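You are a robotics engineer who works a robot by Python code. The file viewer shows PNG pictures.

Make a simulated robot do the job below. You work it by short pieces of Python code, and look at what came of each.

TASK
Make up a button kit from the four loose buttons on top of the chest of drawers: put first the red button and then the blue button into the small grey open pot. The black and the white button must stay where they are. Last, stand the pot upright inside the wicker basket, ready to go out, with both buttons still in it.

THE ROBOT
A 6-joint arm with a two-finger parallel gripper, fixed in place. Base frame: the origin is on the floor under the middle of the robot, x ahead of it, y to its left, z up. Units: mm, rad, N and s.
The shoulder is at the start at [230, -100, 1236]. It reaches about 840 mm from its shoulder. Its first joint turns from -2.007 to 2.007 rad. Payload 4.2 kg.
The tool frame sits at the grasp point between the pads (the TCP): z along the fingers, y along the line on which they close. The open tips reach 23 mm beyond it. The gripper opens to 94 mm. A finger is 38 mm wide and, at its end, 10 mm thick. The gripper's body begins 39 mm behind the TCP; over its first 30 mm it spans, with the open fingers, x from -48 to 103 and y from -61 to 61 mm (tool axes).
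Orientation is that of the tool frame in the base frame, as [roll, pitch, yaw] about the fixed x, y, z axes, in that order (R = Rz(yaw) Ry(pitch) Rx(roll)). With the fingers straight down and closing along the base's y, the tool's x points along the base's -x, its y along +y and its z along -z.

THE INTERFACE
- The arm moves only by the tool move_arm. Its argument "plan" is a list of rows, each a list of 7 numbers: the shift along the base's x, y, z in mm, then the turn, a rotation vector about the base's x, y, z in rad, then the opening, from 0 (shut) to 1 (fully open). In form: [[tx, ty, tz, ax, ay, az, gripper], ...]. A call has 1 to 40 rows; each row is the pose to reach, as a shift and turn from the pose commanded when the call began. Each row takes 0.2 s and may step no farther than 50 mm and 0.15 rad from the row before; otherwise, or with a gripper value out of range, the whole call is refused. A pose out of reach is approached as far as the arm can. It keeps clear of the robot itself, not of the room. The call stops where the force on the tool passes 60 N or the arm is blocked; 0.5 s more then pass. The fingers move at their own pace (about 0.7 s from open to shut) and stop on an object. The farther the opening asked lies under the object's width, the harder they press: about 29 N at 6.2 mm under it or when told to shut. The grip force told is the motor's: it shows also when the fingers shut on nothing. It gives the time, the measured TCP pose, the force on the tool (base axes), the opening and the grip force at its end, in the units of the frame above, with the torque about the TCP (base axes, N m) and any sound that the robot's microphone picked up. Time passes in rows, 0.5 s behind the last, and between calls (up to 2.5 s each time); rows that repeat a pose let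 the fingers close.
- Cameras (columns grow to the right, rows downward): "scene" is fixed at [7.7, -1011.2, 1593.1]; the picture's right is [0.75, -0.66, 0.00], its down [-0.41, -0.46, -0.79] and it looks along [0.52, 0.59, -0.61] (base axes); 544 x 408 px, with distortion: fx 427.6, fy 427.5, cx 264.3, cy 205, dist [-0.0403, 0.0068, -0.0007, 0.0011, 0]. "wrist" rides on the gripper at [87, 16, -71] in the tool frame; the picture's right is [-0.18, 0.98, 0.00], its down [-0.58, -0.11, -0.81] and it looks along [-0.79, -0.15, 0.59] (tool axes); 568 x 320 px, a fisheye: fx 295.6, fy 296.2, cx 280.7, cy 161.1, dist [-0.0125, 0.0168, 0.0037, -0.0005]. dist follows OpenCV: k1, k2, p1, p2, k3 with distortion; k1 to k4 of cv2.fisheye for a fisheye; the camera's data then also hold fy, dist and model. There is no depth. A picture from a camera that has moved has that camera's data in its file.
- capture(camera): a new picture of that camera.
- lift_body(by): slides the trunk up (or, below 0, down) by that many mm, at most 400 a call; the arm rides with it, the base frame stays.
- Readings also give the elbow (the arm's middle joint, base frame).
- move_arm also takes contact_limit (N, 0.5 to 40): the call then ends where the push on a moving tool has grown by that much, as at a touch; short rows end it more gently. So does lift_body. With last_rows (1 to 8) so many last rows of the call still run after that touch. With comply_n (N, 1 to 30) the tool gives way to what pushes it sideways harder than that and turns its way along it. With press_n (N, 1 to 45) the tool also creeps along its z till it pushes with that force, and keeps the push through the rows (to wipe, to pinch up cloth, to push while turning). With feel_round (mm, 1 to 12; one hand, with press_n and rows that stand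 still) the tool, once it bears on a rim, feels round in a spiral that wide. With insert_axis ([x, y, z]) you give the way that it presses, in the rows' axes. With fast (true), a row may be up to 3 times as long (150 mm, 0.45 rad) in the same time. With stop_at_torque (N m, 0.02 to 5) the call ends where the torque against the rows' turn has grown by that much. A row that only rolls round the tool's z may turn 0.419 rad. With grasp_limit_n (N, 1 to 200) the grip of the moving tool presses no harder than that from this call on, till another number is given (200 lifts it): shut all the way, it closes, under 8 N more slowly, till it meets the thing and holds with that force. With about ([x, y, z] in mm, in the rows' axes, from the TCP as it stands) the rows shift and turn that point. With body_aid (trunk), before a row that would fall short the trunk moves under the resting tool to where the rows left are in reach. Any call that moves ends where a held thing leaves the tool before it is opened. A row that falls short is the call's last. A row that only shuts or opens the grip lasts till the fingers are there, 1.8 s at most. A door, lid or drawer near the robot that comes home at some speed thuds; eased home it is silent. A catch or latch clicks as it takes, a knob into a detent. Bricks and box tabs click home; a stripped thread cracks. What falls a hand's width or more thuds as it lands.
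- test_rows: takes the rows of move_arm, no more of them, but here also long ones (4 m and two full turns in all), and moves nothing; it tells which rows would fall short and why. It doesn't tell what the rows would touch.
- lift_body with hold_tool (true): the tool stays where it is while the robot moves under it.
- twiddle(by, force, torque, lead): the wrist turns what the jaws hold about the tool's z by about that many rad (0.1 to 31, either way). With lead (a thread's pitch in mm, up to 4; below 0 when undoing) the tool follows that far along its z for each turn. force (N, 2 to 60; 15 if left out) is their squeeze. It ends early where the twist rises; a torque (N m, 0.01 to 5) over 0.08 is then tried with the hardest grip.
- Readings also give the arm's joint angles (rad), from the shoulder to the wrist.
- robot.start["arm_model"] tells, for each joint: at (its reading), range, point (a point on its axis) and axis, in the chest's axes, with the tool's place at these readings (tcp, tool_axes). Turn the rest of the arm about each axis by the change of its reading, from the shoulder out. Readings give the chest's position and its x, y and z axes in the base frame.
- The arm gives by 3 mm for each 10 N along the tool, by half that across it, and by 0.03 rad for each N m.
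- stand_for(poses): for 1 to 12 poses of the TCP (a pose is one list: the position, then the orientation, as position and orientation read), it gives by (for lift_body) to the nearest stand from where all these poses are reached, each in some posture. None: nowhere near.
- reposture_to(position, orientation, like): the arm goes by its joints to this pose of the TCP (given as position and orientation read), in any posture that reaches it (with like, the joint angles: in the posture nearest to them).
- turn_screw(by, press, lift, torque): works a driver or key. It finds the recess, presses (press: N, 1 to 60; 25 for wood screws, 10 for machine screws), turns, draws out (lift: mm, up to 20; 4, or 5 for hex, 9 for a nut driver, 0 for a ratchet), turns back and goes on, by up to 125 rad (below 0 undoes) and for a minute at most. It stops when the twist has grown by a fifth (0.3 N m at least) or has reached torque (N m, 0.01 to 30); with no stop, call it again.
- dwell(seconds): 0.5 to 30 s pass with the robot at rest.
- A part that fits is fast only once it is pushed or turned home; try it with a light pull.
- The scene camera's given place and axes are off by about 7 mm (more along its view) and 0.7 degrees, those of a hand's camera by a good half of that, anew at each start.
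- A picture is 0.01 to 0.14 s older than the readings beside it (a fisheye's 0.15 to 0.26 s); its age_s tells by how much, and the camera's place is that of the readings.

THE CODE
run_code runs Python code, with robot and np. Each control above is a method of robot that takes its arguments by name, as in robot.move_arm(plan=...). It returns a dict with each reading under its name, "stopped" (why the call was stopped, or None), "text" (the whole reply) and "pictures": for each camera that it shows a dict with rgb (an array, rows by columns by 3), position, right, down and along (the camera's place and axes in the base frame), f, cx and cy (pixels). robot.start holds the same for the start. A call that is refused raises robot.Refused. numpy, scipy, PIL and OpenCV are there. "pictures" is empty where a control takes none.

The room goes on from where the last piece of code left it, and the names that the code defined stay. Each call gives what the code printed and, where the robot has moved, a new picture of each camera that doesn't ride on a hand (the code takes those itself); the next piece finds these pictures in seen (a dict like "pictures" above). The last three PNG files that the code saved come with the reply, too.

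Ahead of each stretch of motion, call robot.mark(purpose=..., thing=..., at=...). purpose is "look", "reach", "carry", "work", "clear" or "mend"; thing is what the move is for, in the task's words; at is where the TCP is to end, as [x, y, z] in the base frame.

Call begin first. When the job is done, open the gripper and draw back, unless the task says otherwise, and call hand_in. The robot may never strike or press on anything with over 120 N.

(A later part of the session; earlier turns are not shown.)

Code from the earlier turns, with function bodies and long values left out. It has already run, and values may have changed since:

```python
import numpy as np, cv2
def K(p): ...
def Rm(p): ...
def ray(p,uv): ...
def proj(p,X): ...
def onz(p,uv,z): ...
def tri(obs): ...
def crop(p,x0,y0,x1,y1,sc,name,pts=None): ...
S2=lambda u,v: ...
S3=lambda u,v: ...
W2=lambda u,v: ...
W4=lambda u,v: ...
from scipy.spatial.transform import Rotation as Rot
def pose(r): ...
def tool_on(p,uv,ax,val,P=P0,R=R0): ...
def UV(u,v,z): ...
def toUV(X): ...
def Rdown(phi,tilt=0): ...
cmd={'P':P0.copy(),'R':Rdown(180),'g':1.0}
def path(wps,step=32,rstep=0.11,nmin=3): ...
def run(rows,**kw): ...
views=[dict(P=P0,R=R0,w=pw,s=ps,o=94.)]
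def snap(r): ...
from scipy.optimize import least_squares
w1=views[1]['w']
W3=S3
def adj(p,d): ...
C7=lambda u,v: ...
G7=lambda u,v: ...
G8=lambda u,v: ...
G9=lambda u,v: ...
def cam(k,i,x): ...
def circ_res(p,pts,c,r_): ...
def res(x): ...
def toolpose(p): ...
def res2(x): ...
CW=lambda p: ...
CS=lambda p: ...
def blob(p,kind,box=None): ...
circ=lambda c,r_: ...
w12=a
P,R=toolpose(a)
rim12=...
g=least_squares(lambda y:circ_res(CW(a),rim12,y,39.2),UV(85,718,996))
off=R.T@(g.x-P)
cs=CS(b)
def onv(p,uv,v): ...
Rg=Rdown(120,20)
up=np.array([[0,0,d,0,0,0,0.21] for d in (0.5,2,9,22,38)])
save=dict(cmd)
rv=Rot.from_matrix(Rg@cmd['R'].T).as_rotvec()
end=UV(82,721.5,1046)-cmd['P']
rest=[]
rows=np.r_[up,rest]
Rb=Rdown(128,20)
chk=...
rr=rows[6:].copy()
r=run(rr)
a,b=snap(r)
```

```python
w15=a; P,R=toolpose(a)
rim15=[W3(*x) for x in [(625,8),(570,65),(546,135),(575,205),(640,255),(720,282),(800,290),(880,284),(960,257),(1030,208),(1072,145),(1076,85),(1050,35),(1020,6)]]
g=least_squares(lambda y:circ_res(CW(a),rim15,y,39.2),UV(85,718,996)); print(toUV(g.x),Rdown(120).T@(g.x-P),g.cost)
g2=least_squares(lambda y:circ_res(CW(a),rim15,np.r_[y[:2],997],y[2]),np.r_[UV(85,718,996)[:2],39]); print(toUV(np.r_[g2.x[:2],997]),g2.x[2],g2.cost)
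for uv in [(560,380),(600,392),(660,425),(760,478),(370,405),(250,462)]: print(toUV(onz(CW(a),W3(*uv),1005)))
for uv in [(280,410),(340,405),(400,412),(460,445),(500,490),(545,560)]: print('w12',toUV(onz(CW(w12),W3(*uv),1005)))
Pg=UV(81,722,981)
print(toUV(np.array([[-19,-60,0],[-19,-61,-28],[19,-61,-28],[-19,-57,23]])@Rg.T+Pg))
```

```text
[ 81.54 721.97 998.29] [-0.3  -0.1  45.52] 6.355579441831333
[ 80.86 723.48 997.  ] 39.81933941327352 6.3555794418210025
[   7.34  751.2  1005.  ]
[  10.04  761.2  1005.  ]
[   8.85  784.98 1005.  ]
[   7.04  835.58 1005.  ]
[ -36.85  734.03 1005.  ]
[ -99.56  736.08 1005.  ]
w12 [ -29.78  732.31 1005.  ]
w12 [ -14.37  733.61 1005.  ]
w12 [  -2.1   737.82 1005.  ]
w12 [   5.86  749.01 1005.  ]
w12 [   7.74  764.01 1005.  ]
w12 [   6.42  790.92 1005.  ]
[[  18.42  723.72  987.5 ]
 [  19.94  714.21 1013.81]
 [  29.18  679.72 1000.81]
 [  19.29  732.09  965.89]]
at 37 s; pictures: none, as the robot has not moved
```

```python
r=run(path([(UV(82,722,983),Rg,1)],step=14)); a,b=snap(r); print(toUV(toolpose(a)[0]))
```

```text
t: 38.7
position: [568.9, -453.5, 979.3]
orientation: [3.138, 0.348, 2.099]
ft_force: [0.4, 0.0, -1.0]
moment: [0.0, -0.01, 0.0]
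opening: 93.4
grip_force: 0.0
joint angles: [0.757, 0.892, 0.0, 1.918, 0.094, -0.005, 0.271]
elbow: [444.8, -302.4, 1427.7]
joints allow a turn about the tool's z of: [2.618, -3.142]
trunk travel left (down, up): [-831.0, 159.0]
chest position: [230.3, -0.9, 1236.9]
chest axes: [[1.0, 0.0, -0.0001], [0.0, 1.0, 0.0002], [0.0001, -0.0002, 1.0]]
cmd [ 568.51 -452.55  983.  ] uv meas [ 81.6  722.95 979.3 ]
view 16 cam in tool [ 86.5   18.33 -72.8 ]
[ 83.27 723.03 980.89]
at 39 s; pictures: scene, w.png, s.png
```

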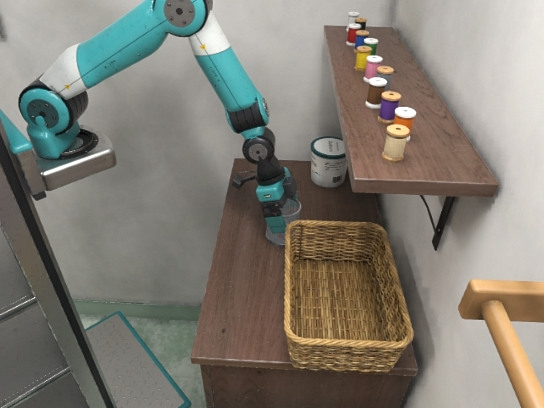

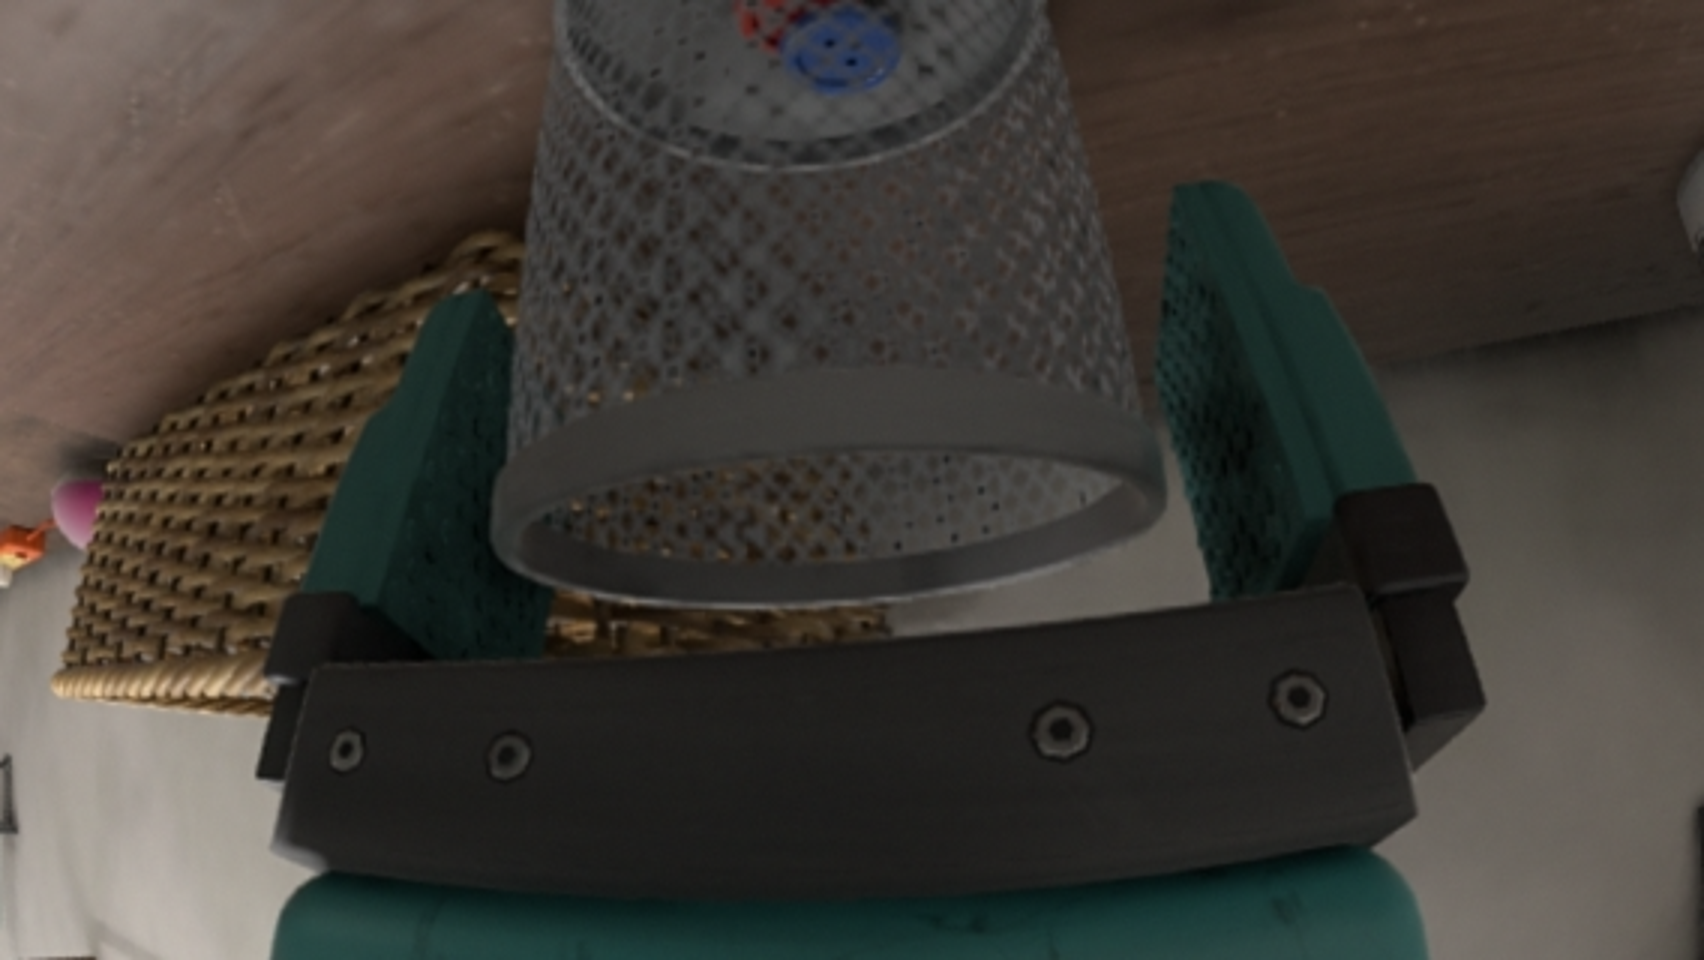

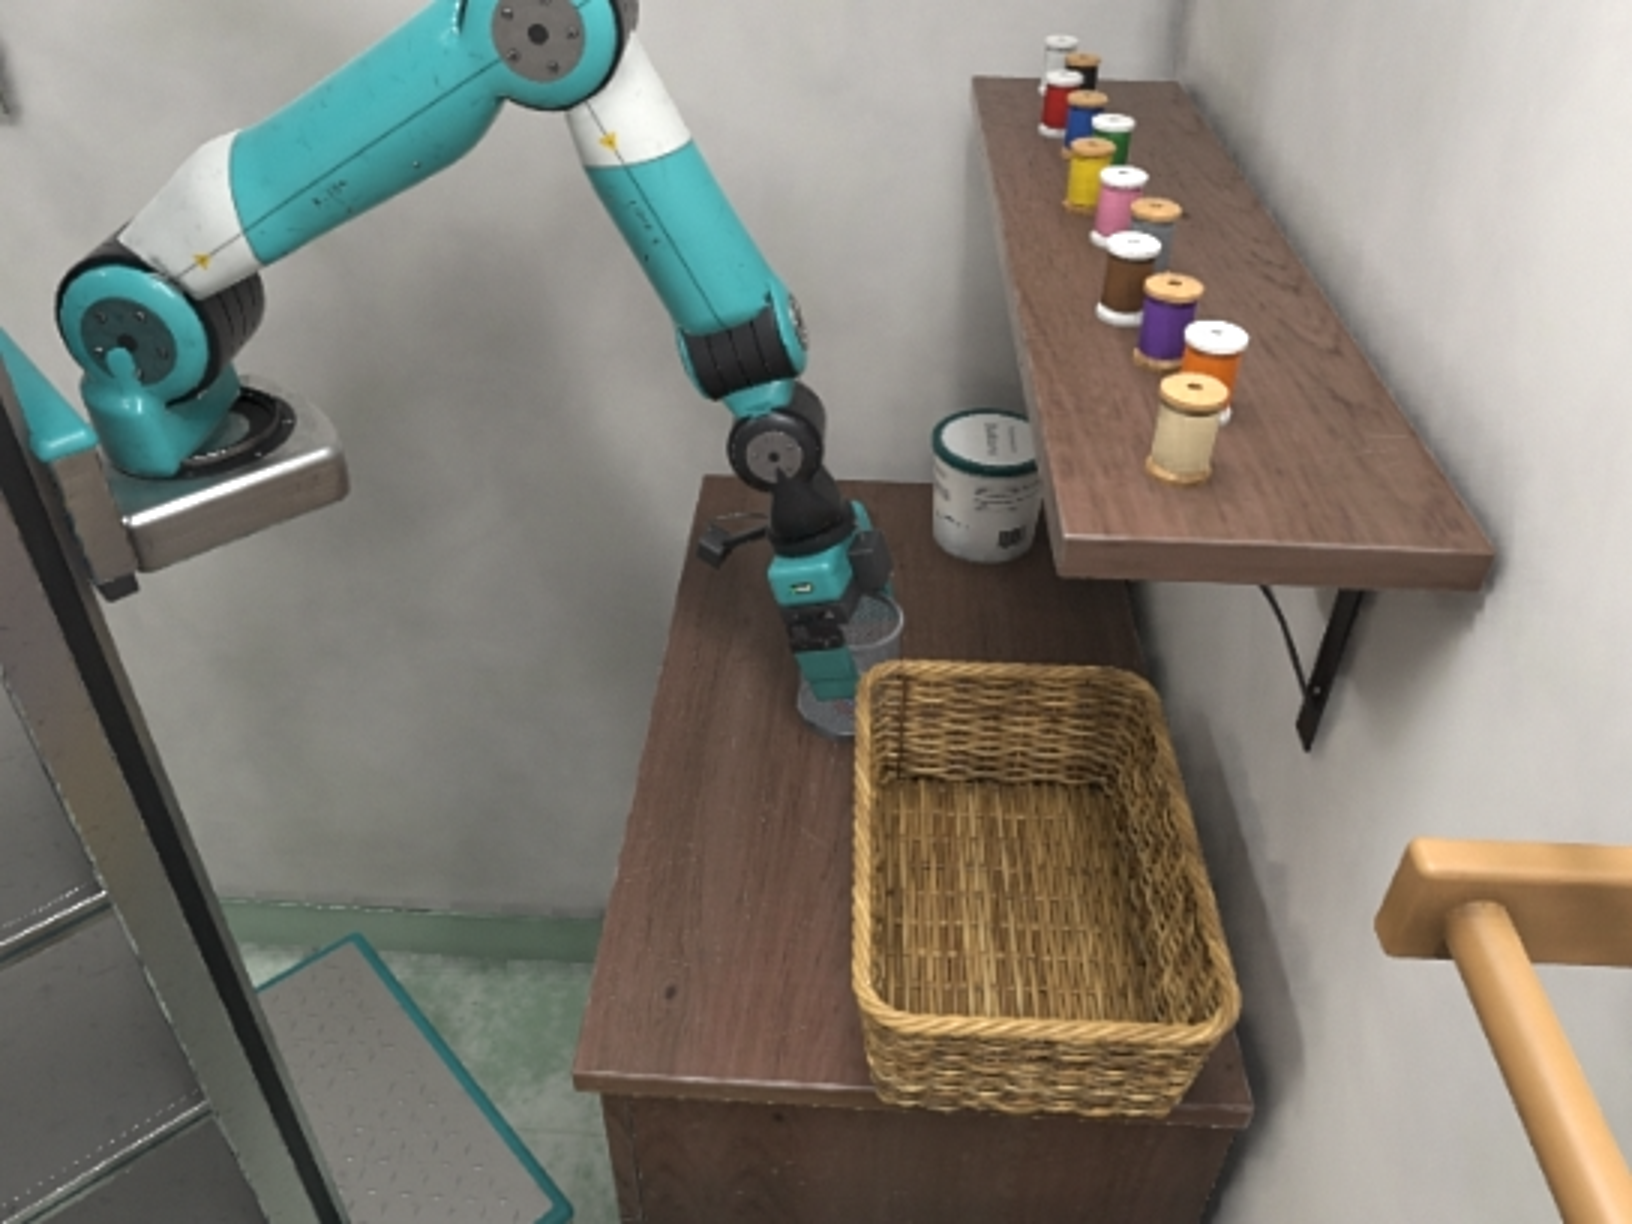

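```python
r=run([[0,0,0,0,0,0,0.0]],grasp_limit_n=15); a,b=snap(r); print(toUV(toolpose(a)[0]))
```

```text
t: 40.0
position: [568.5, -453.4, 979.4]
orientation: [3.138, 0.351, 2.096]
ft_force: [-0.7, -1.0, 0.7]
mean force: [-0.2, 0.1, 0.21]
moment: [0.01, -0.01, 0.02]
opening: 77.4
grip_force: 14.0
joint angles: [0.757, 0.892, 0.0, 1.918, 0.094, -0.007, 0.271]
elbow: [442.6, -303.1, 1428.3]
joints allow a turn about the tool's z of: [2.618, -3.142]
trunk travel left (down, up): [-831.0, 159.0]
chest position: [230.2, -0.8, 1236.9]
chest axes: [[1.0, 0.0, 0.0], [0.0, 1.0, 0.0001], [0.0, -0.0001, 1.0]]
cmd [ 568.51 -452.55  983.  ] uv meas [ 81.39 722.59 979.4 ]
view 17 cam in tool [ 86.37  18.01 -72.99]
[ 83.05 722.68 980.93]
at 40 s; pictures: scene, w.png, s.png
```

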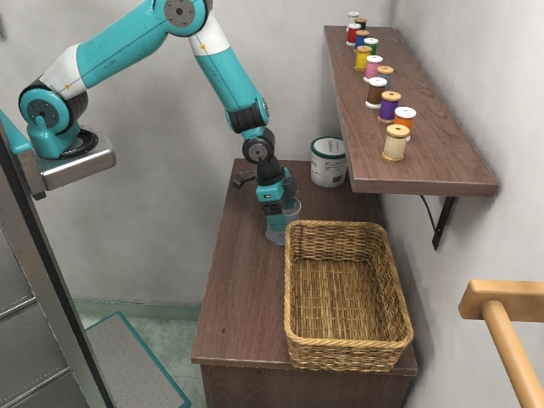

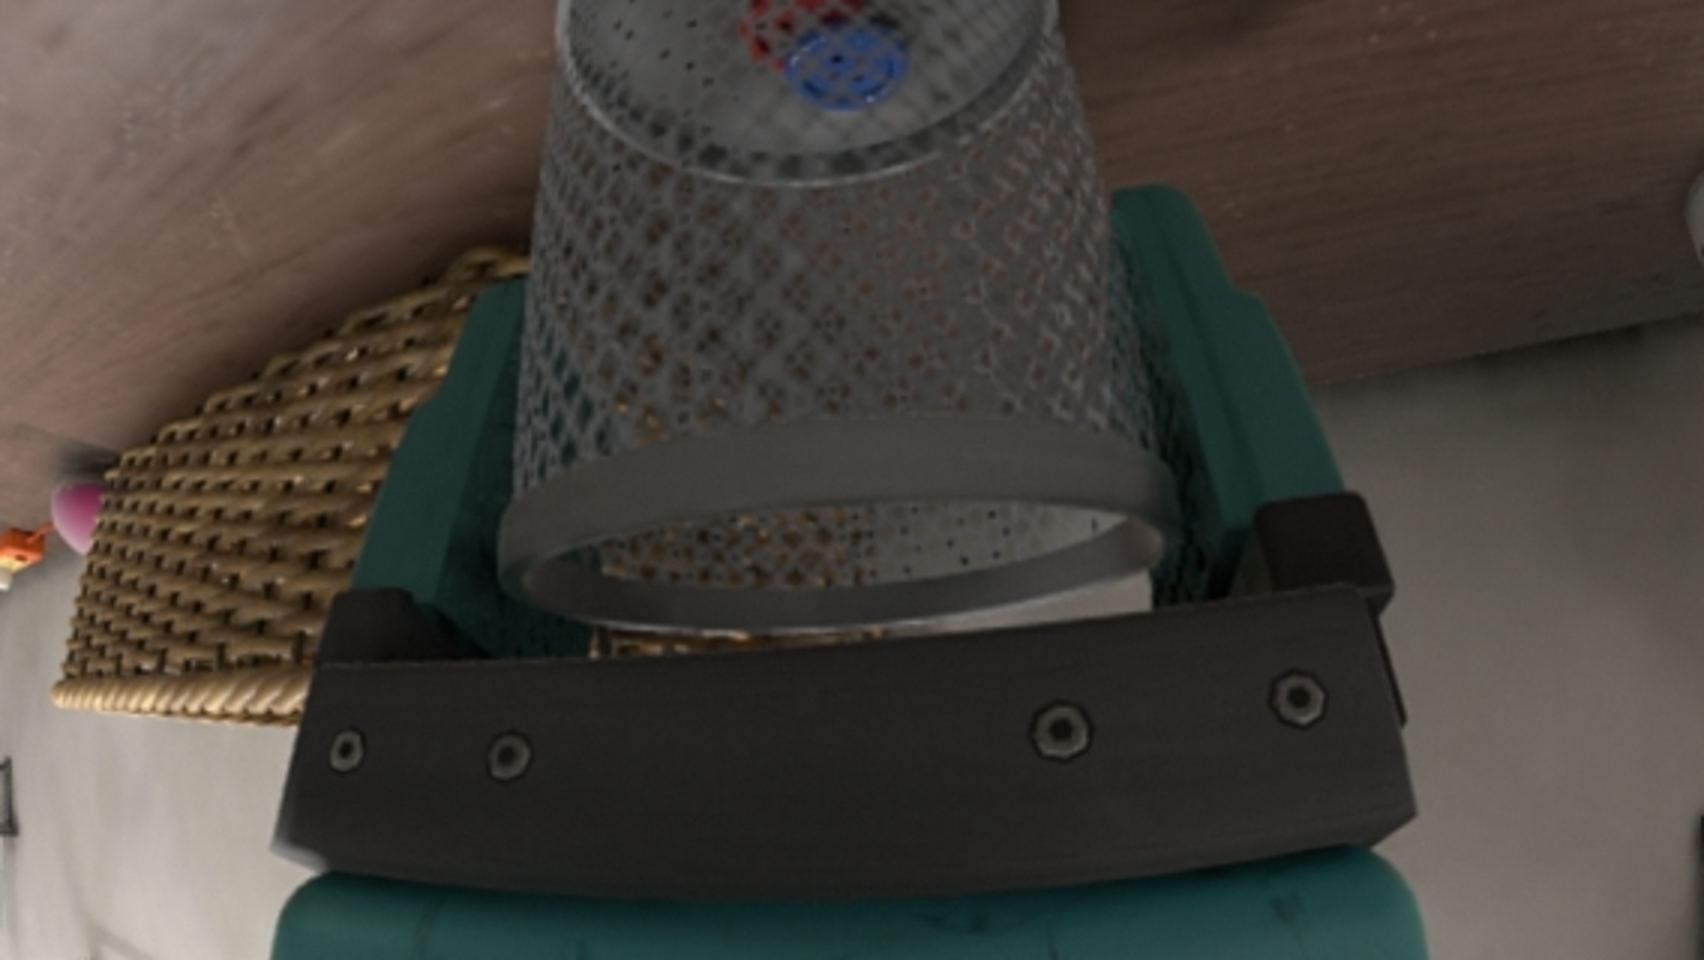

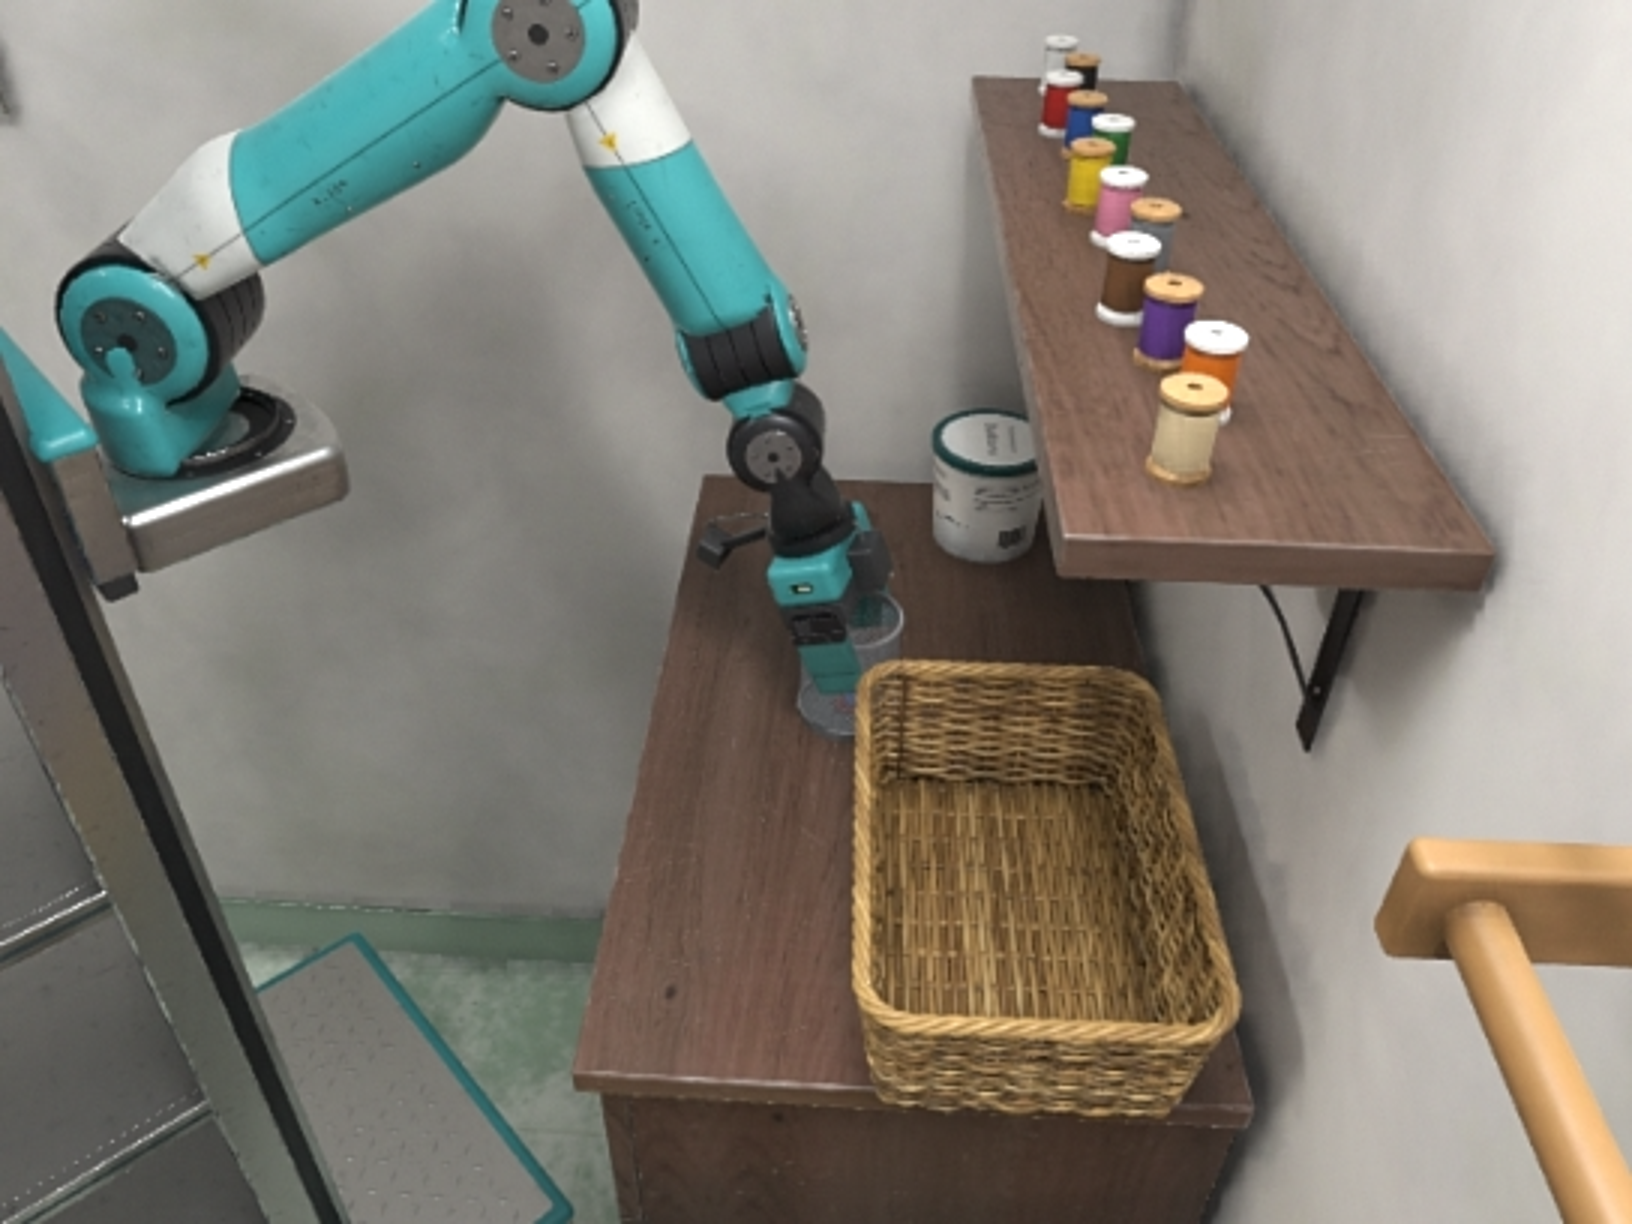

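```python
robot.mark(purpose='carry',thing='small grey open pot',at=UV(-130,818,988).tolist())
rows=path([(UV(83,721,1045),Rg,0),(UV(76,724,1102),Rg,0),(UV(25,748,1117),Rdown(122,20),0),(UV(-60,782,1117),Rdown(126,20),0),(UV(-122,795,1104),Rb,0)],step=26)
for x in rows:
    p=cmd['P']+x[:3]; R_=Rot.from_rotvec(x[3:6]).as_matrix()@cmd['R']; print(toUV(p),toUV(p-177*R_[:,2]))
t=robot.test_rows(plan=rows.tolist())['text']; print(t)
if t.startswith('every'):
    r=run(rows); a,b=snap(r); print(toUV(toolpose(a)[0]))
```

```text
[ 82.38 721.62 992.24] [  98.05  663.14 1158.57]
[  82.73  721.27 1004.78] [  98.39  662.8  1171.1 ]
[  82.94  721.06 1020.17] [  98.6   662.59 1186.5 ]
[  83.  721. 1038.] [  98.67  662.53 1204.33]
[  82.58  721.18 1059.14] [  98.25  662.7  1225.46]
[  80.23  722.18 1084.03] [  95.9   663.7  1250.36]
[  76.04  723.98 1101.92] [  91.71  665.51 1268.25]
[  61.17  731.07 1110.75] [  76.33  672.46 1277.08]
[  35.7   743.15 1116.31] [  49.79  684.27 1282.64]
[  13.02  753.29 1117.  ] [  26.08  694.17 1283.33]
[  -8.78  762.76 1117.  ] [   3.18  703.41 1283.33]
[ -30.13  771.49 1117.  ] [ -19.28  711.93 1283.33]
[ -50.39  778.9  1117.  ] [ -40.52  719.17 1283.33]
[ -69.1   784.63 1116.56] [ -59.98  724.79 1282.89]
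[ -86.11  788.79 1113.85] [ -77.62  728.86 1280.17]
[-100.94  791.73 1110.14] [ -92.94  731.72 1276.46]
[-113.06  793.72 1106.64] [-105.42  733.67 1272.97]
[-122.  795. 1104.] [-114.62  734.91 1270.33]
every row is in reach
t: 44.0
position: [477.4, -648.5, 1101.1]
orientation: [3.137, 0.352, 2.23]
ft_force: [0.0, 1.0, -1.7]
moment: [0.0, -0.01, 0.01]
opening: 77.4
grip_force: 13.9
joint angles: [1.194, 0.841, 0.0, 1.445, -0.115, 0.513, -0.209]
elbow: [331.6, -364.7, 1443.6]
joints allow a turn about the tool's z of: [3.142, -2.793]
trunk travel left (down, up): [-831.0, 159.0]
chest position: [230.3, -0.7, 1236.9]
chest axes: [[1.0, 0.0, -0.0001], [0.0, 1.0, 0.0], [0.0001, 0.0, 1.0]]
cmd [ 475.88 -648.42 1104.  ] uv meas [-120.99  796.13 1101.1 ]
view 18 cam in tool [ 86.11  15.9  -70.97]
[-121.6   796.72 1101.07]
at 44 s; pictures: scene, w.png, s.png
```

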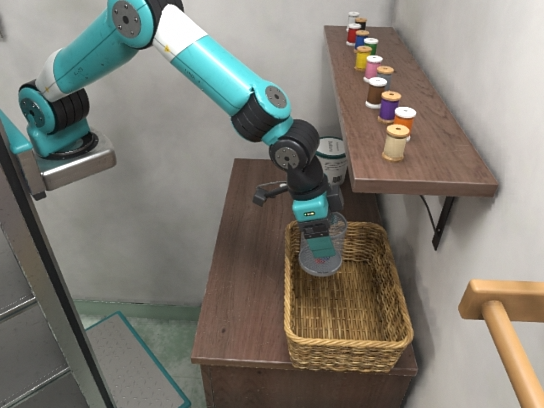

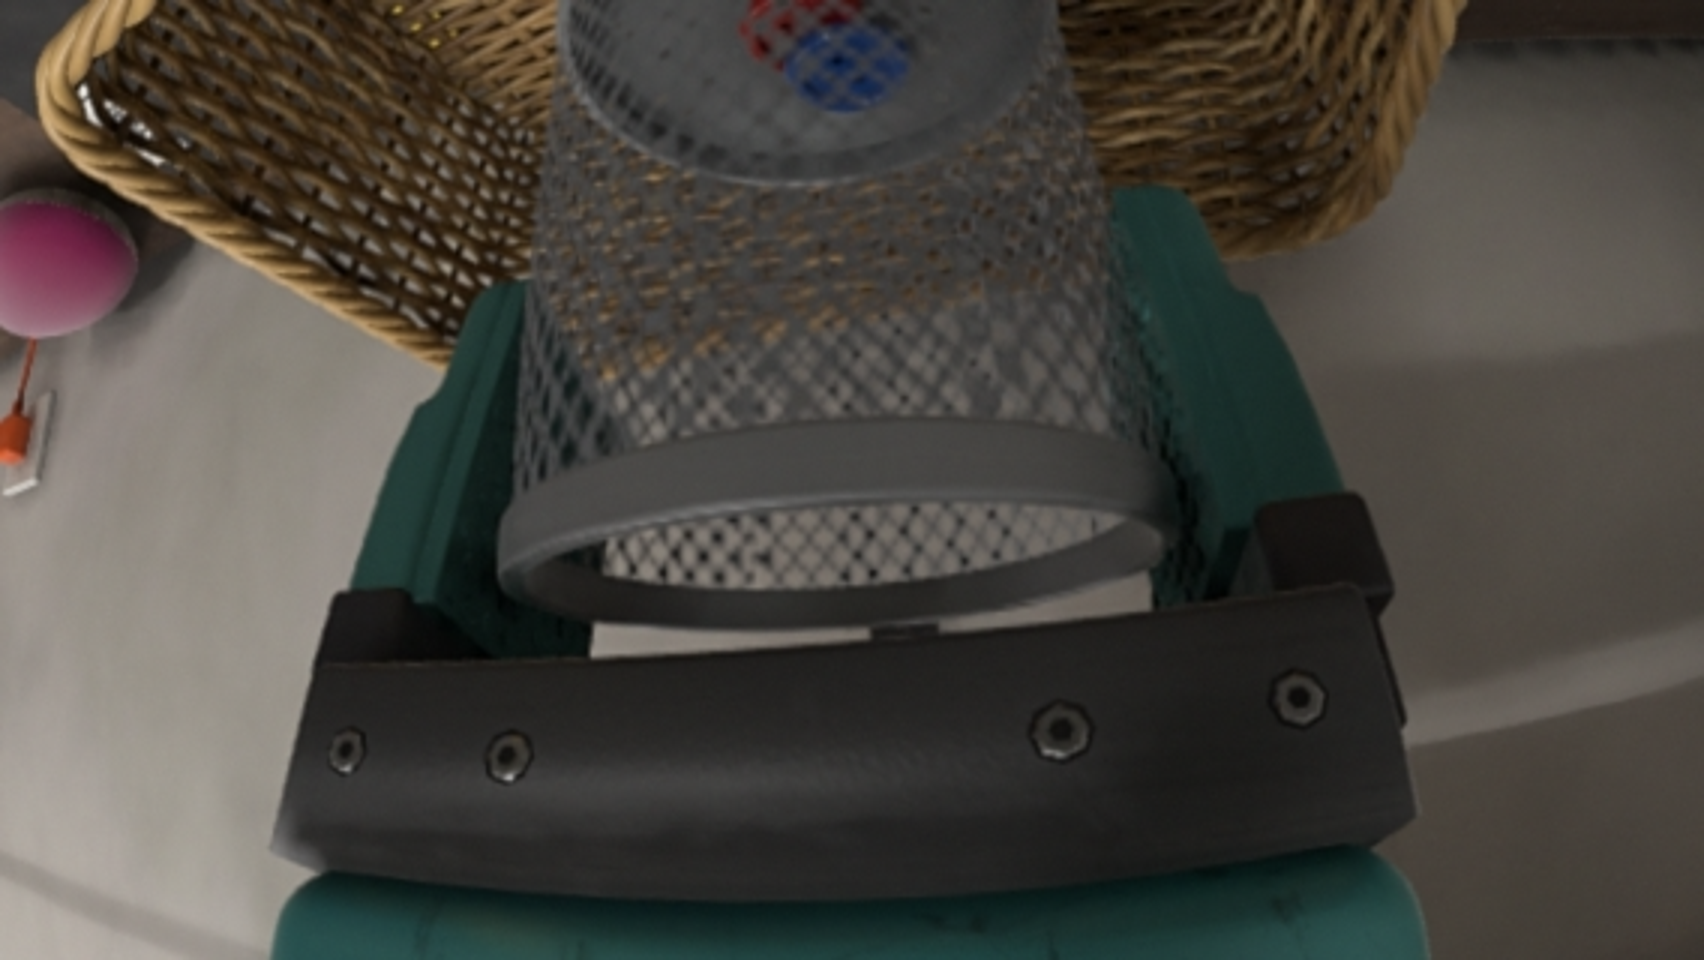

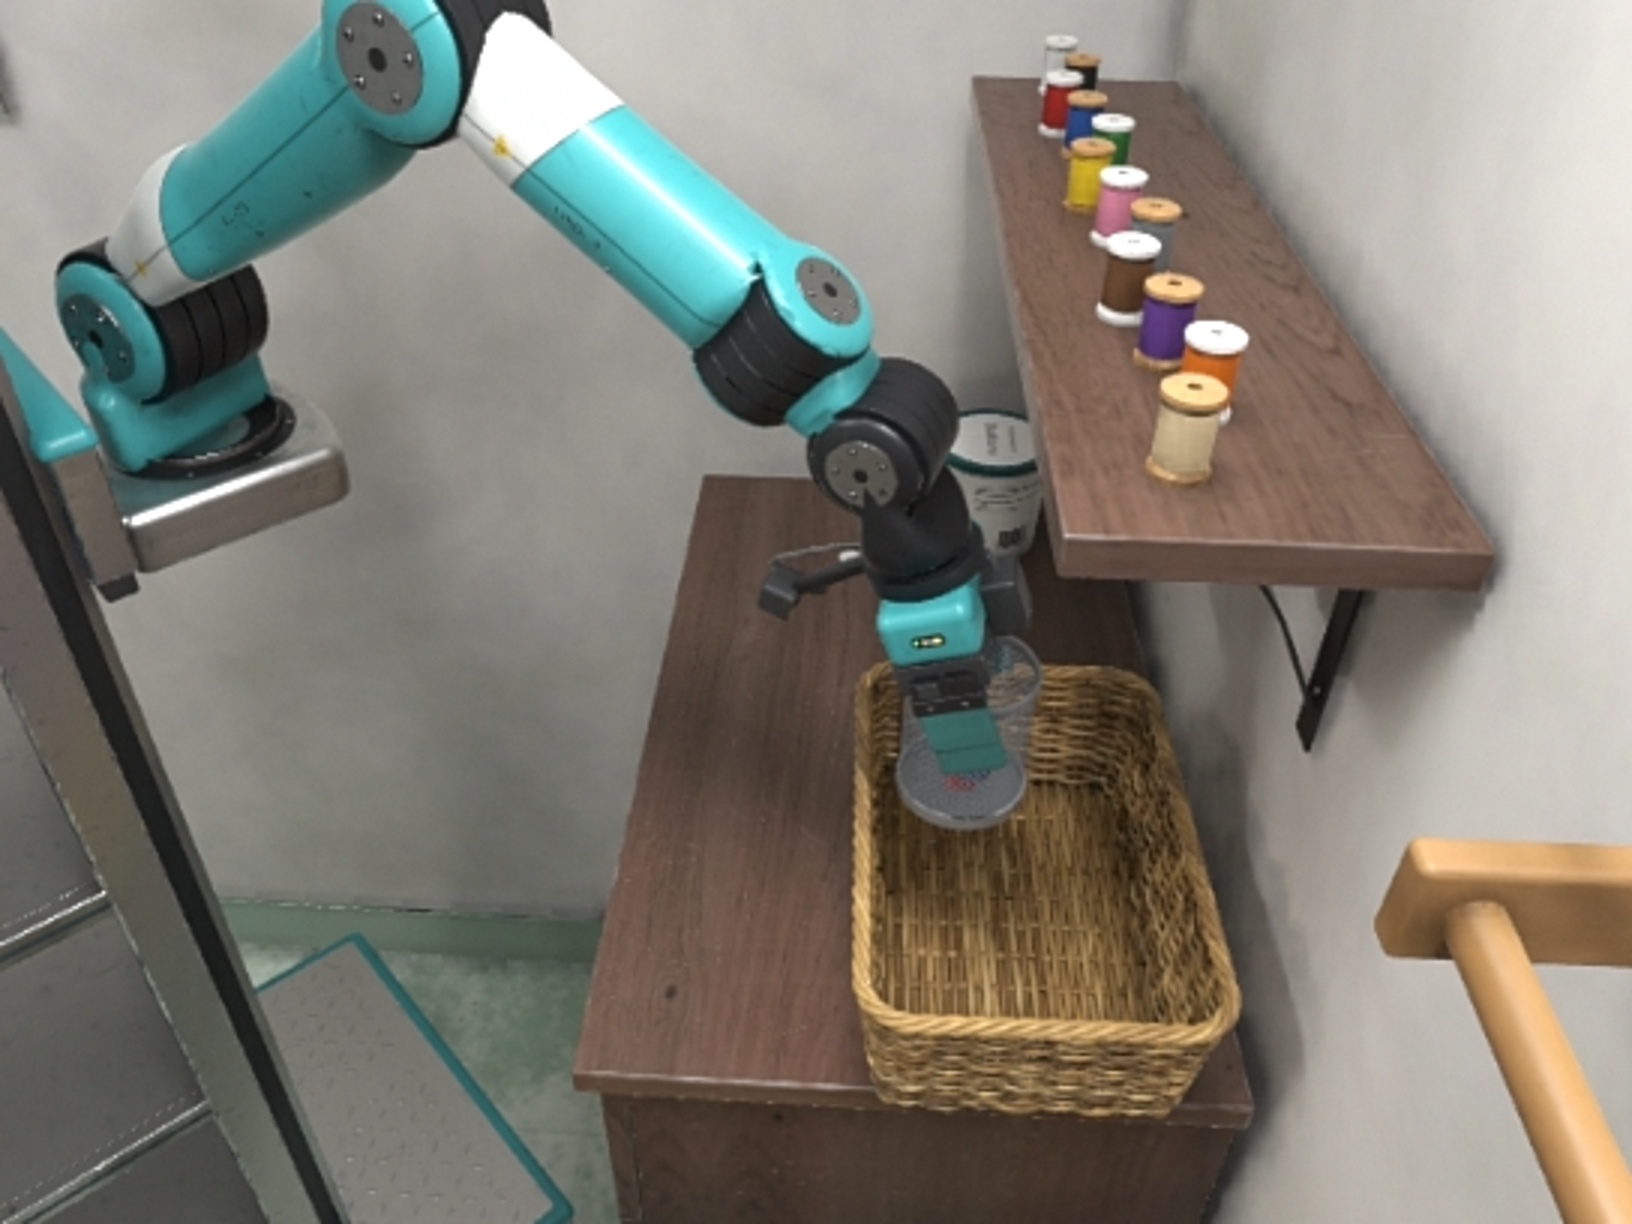

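```python
r=run(path([(UV(-127,806,1060),Rb,0),(UV(-128,810,1006),Rb,0)],step=20))
Pd=cmd['P'].copy()
if r['stopped'] is None:
    dz=[-3,-6]+list(-6-1.5*np.arange(1,15))
    r=run([[0,0,d,0,0,0,0] for d in dz],contact_limit=3)
a,b=snap(r); print(toUV(toolpose(a)[0]))
```

```text
t: 46.1
position: [483.9, -664.2, 1003.8]
orientation: [3.137, 0.352, 2.23]
ft_force: [-0.2, 0.6, -1.3]
moment: [0.02, -0.02, -0.01]
opening: 77.4
grip_force: 13.8
joint angles: [1.189, 1.063, 0.0, 1.342, -0.106, 0.394, -0.222]
elbow: [350.3, -400.7, 1374.9]
joints allow a turn about the tool's z of: [3.142, -2.793]
trunk travel left (down, up): [-831.0, 159.0]
chest position: [230.3, -0.9, 1236.9]
chest axes: [[1.0, 0.0, -0.0001], [0.0, 1.0, 0.0002], [0.0001, -0.0002, 1.0]]
cmd [ 482.25 -663.27 1006.  ] uv meas [-127.49  811.83 1003.8 ]
t: 48.7
position: [483.5, -664.4, 988.2]
orientation: [3.137, 0.35, 2.23]
ft_force: [0.0, 0.6, 1.0]
moment: [0.06, 0.05, -0.01]
opening: 77.4
grip_force: 13.8
joint angles: [1.19, 1.096, 0.0, 1.325, -0.106, 0.38, -0.223]
elbow: [351.2, -404.6, 1360.9]
joints allow a turn about the tool's z of: [3.142, -2.793]
trunk travel left (down, up): [-831.0, 159.0]
chest position: [230.2, -0.9, 1236.9]
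chest axes: [[1.0, 0.0, 0.0], [0.0, 1.0, 0.0001], [0.0, -0.0001, 1.0]]
stopped in row 11: the force on the tool changed by as much as was asked; the commanded pose now lies on the row's line, as far along as the tool got
cmd [ 483.5 -664.4  988.2] uv meas [-127.92  811.69  988.2 ]
view 19 cam in tool [ 86.41  17.83 -71.91]
[-126.77  811.88  989.01]
at 49 s; pictures: scene, w.png, s.png
```

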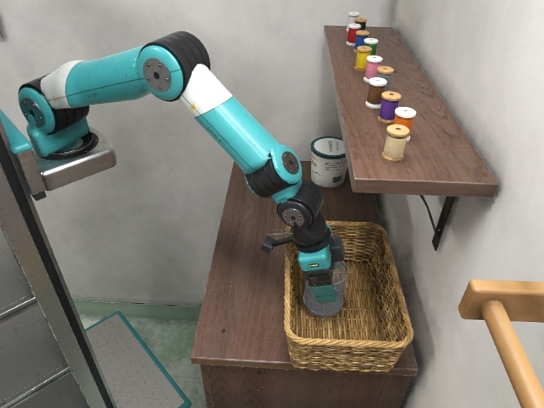

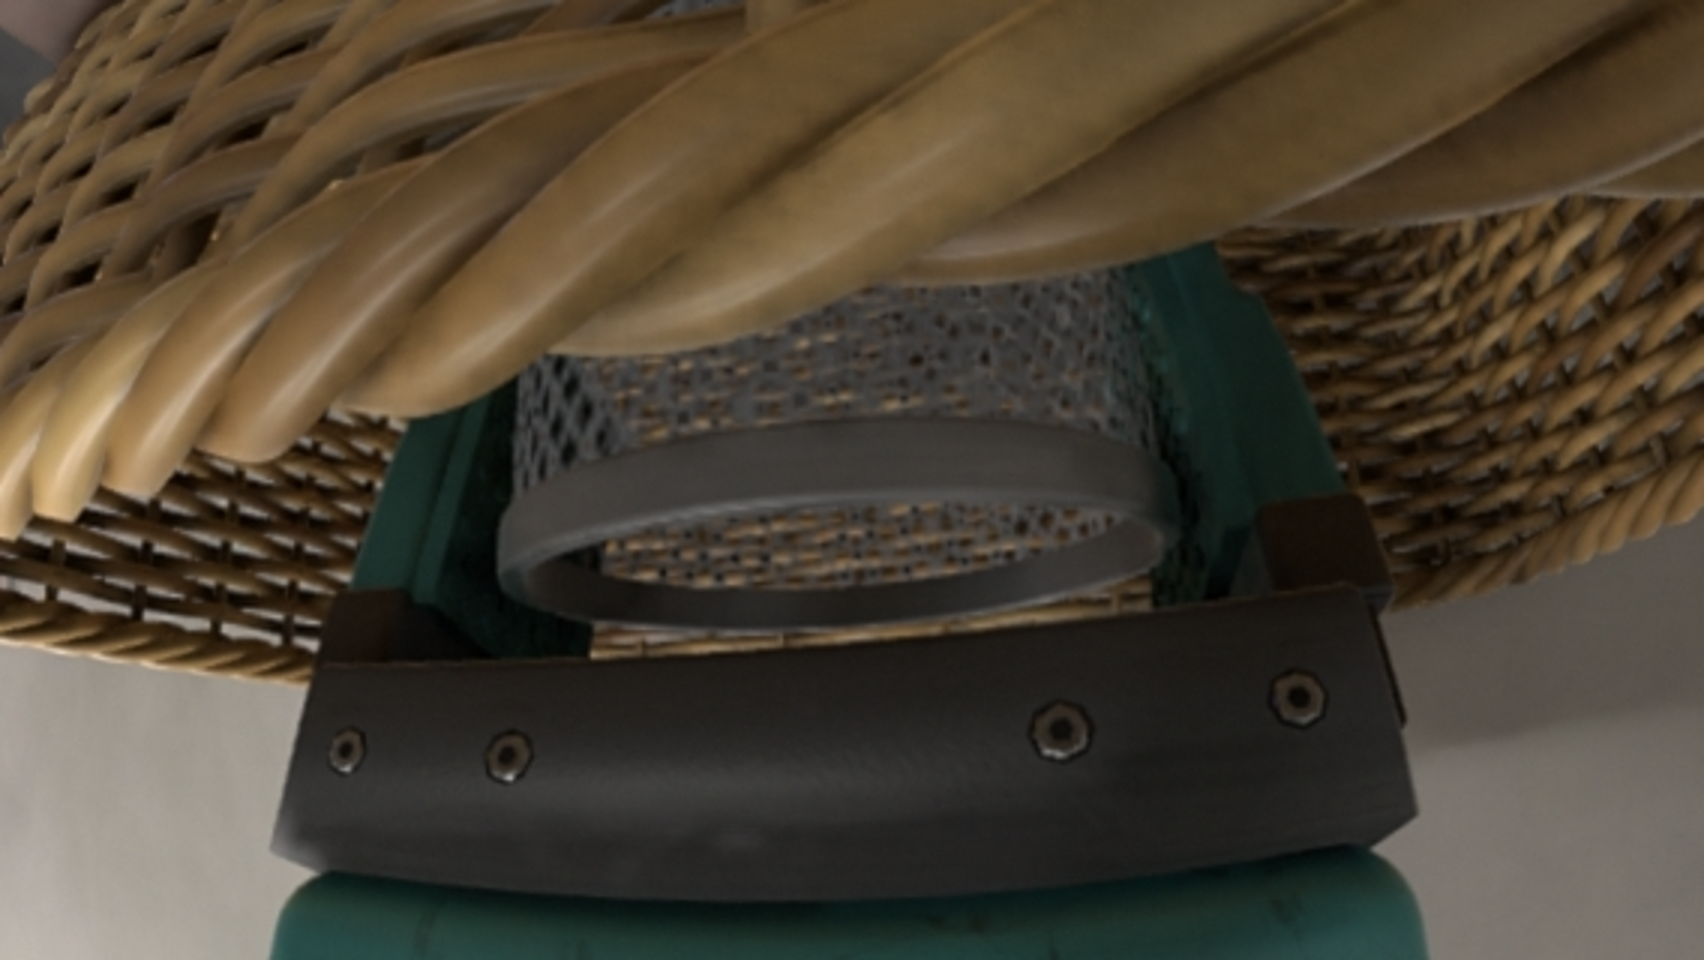

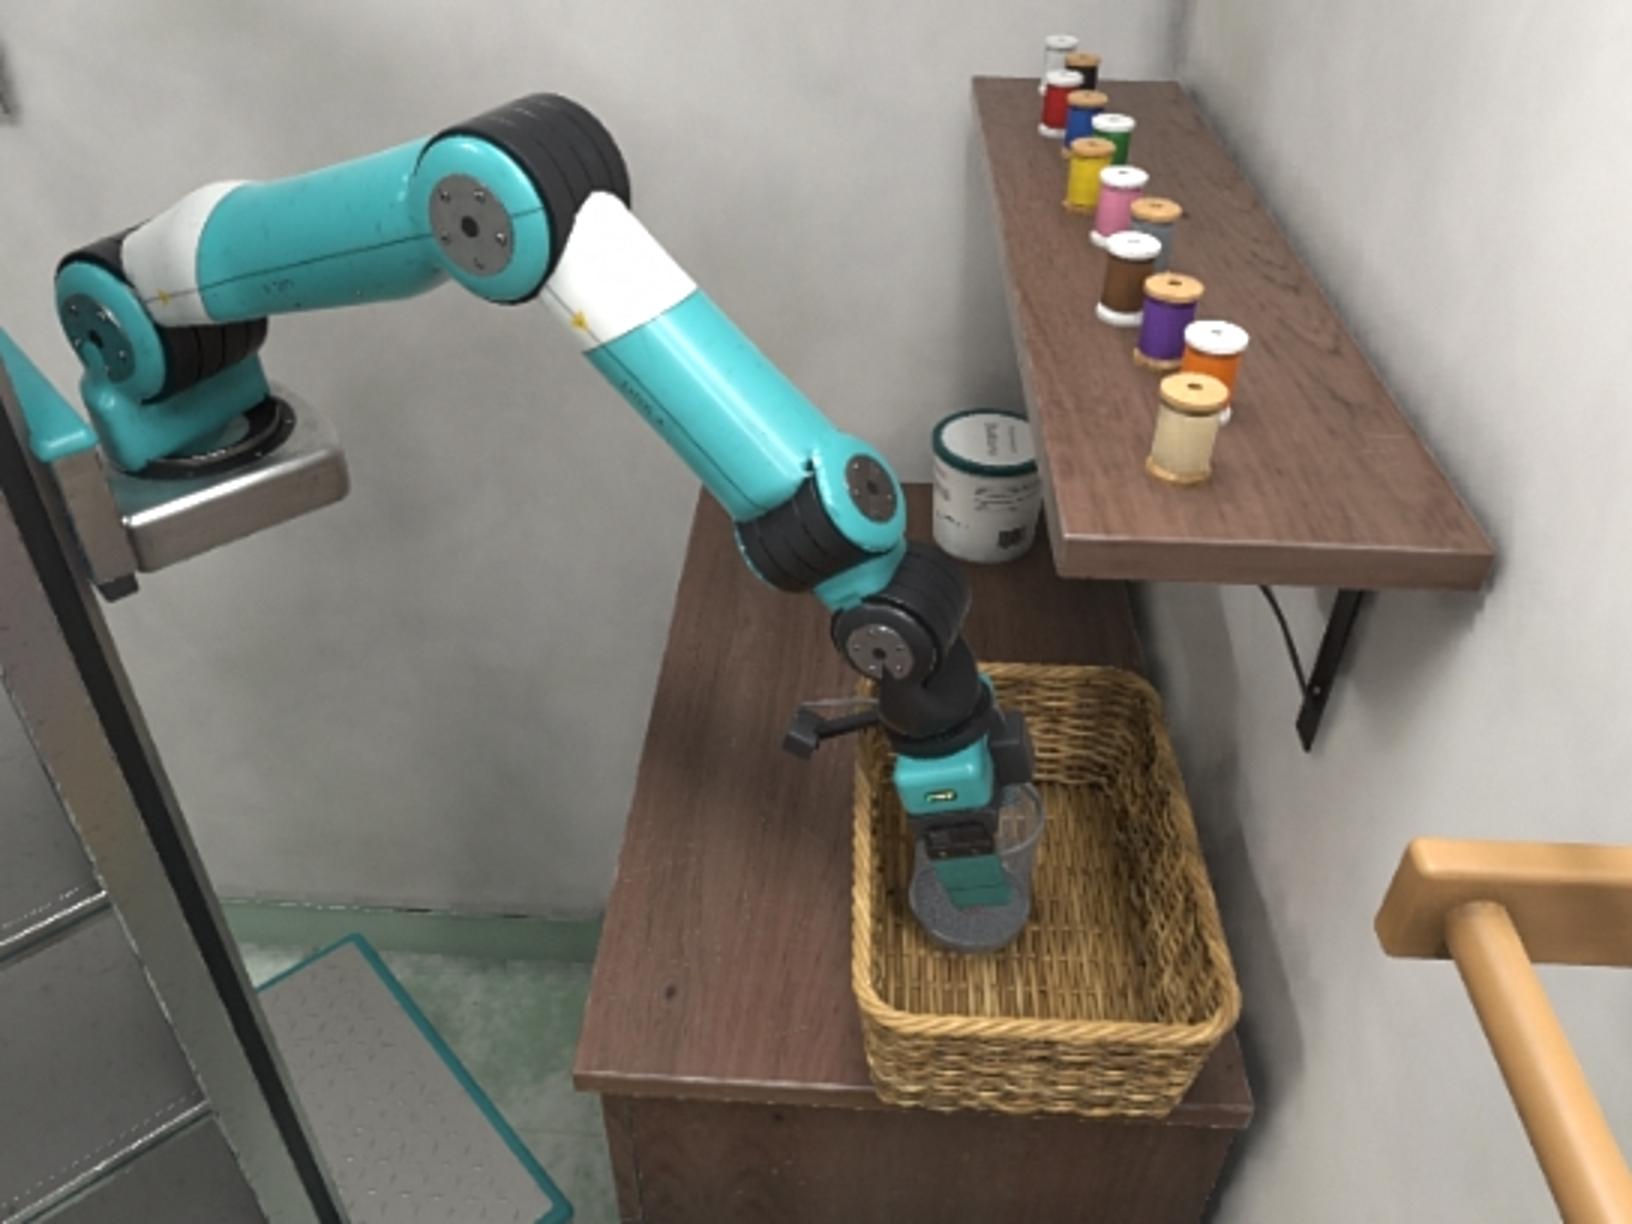

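```python
cmd['P']=np.array([Pd[0],Pd[1],990.3]); cmd['R']=Rb
endp=UV(-105,665,1140)
robot.mark(purpose='clear',thing='small grey open pot',at=endp.tolist())
r=run([[0,0,0,0,0,0,1.0]])
if r['opening']>90:
    r=run(path([(UV(-126.5,798,1030),Rb,1),(UV(-123,772,1078),Rb,1),(endp,Rdown(130,8),1)],step=24))
a,b=snap(r)
crop(b,230,140,425,380,5,'s2.png')
```

```text
t: 49.2
position: [483.5, -664.6, 987.9]
orientation: [3.137, 0.35, 2.23]
ft_force: [0.6, 0.6, 0.4]
mean force: [0.09, 0.41, 0.09]
moment: [0.01, 0.0, 0.04]
opening: 93.8
grip_force: 0.0
joint angles: [1.19, 1.098, 0.0, 1.323, -0.105, 0.38, -0.223]
elbow: [351.0, -403.7, 1364.7]
joints allow a turn about the tool's z of: [3.142, -2.793]
trunk travel left (down, up): [-831.0, 159.0]
chest position: [230.3, -0.9, 1236.9]
chest axes: [[1.0, 0.0, 0.0], [0.0, 1.0, 0.0002], [0.0, -0.0002, 1.0]]
cmd [ 482.25 -663.27  990.3 ] uv meas [-128.06  811.83  987.9 ]
t: 52.3
position: [397.1, -546.7, 1137.9]
orientation: [3.137, 0.141, 2.268]
ft_force: [0.1, 0.0, 0.4]
moment: [0.01, 0.0, 0.01]
opening: 93.8
grip_force: 0.0
joint angles: [1.244, 0.55, 0.0, 1.843, -0.066, 0.618, -0.328]
elbow: [299.7, -306.0, 1514.2]
joints allow a turn about the tool's z of: [3.316, -2.618]
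trunk travel left (down, up): [-831.0, 159.0]
chest position: [230.3, -0.9, 1236.9]
chest axes: [[1.0, 0.0, -0.0001], [0.0, 1.0, 0.0002], [0.0001, -0.0002, 1.0]]
cmd [ 395.98 -544.47 1140.  ] uv meas [-105.78  667.37 1137.9 ]
view 20 cam in tool [ 87.24  17.29 -71.29]
at 52 s; pictures: scene, w.png, s.png, s2.png
```

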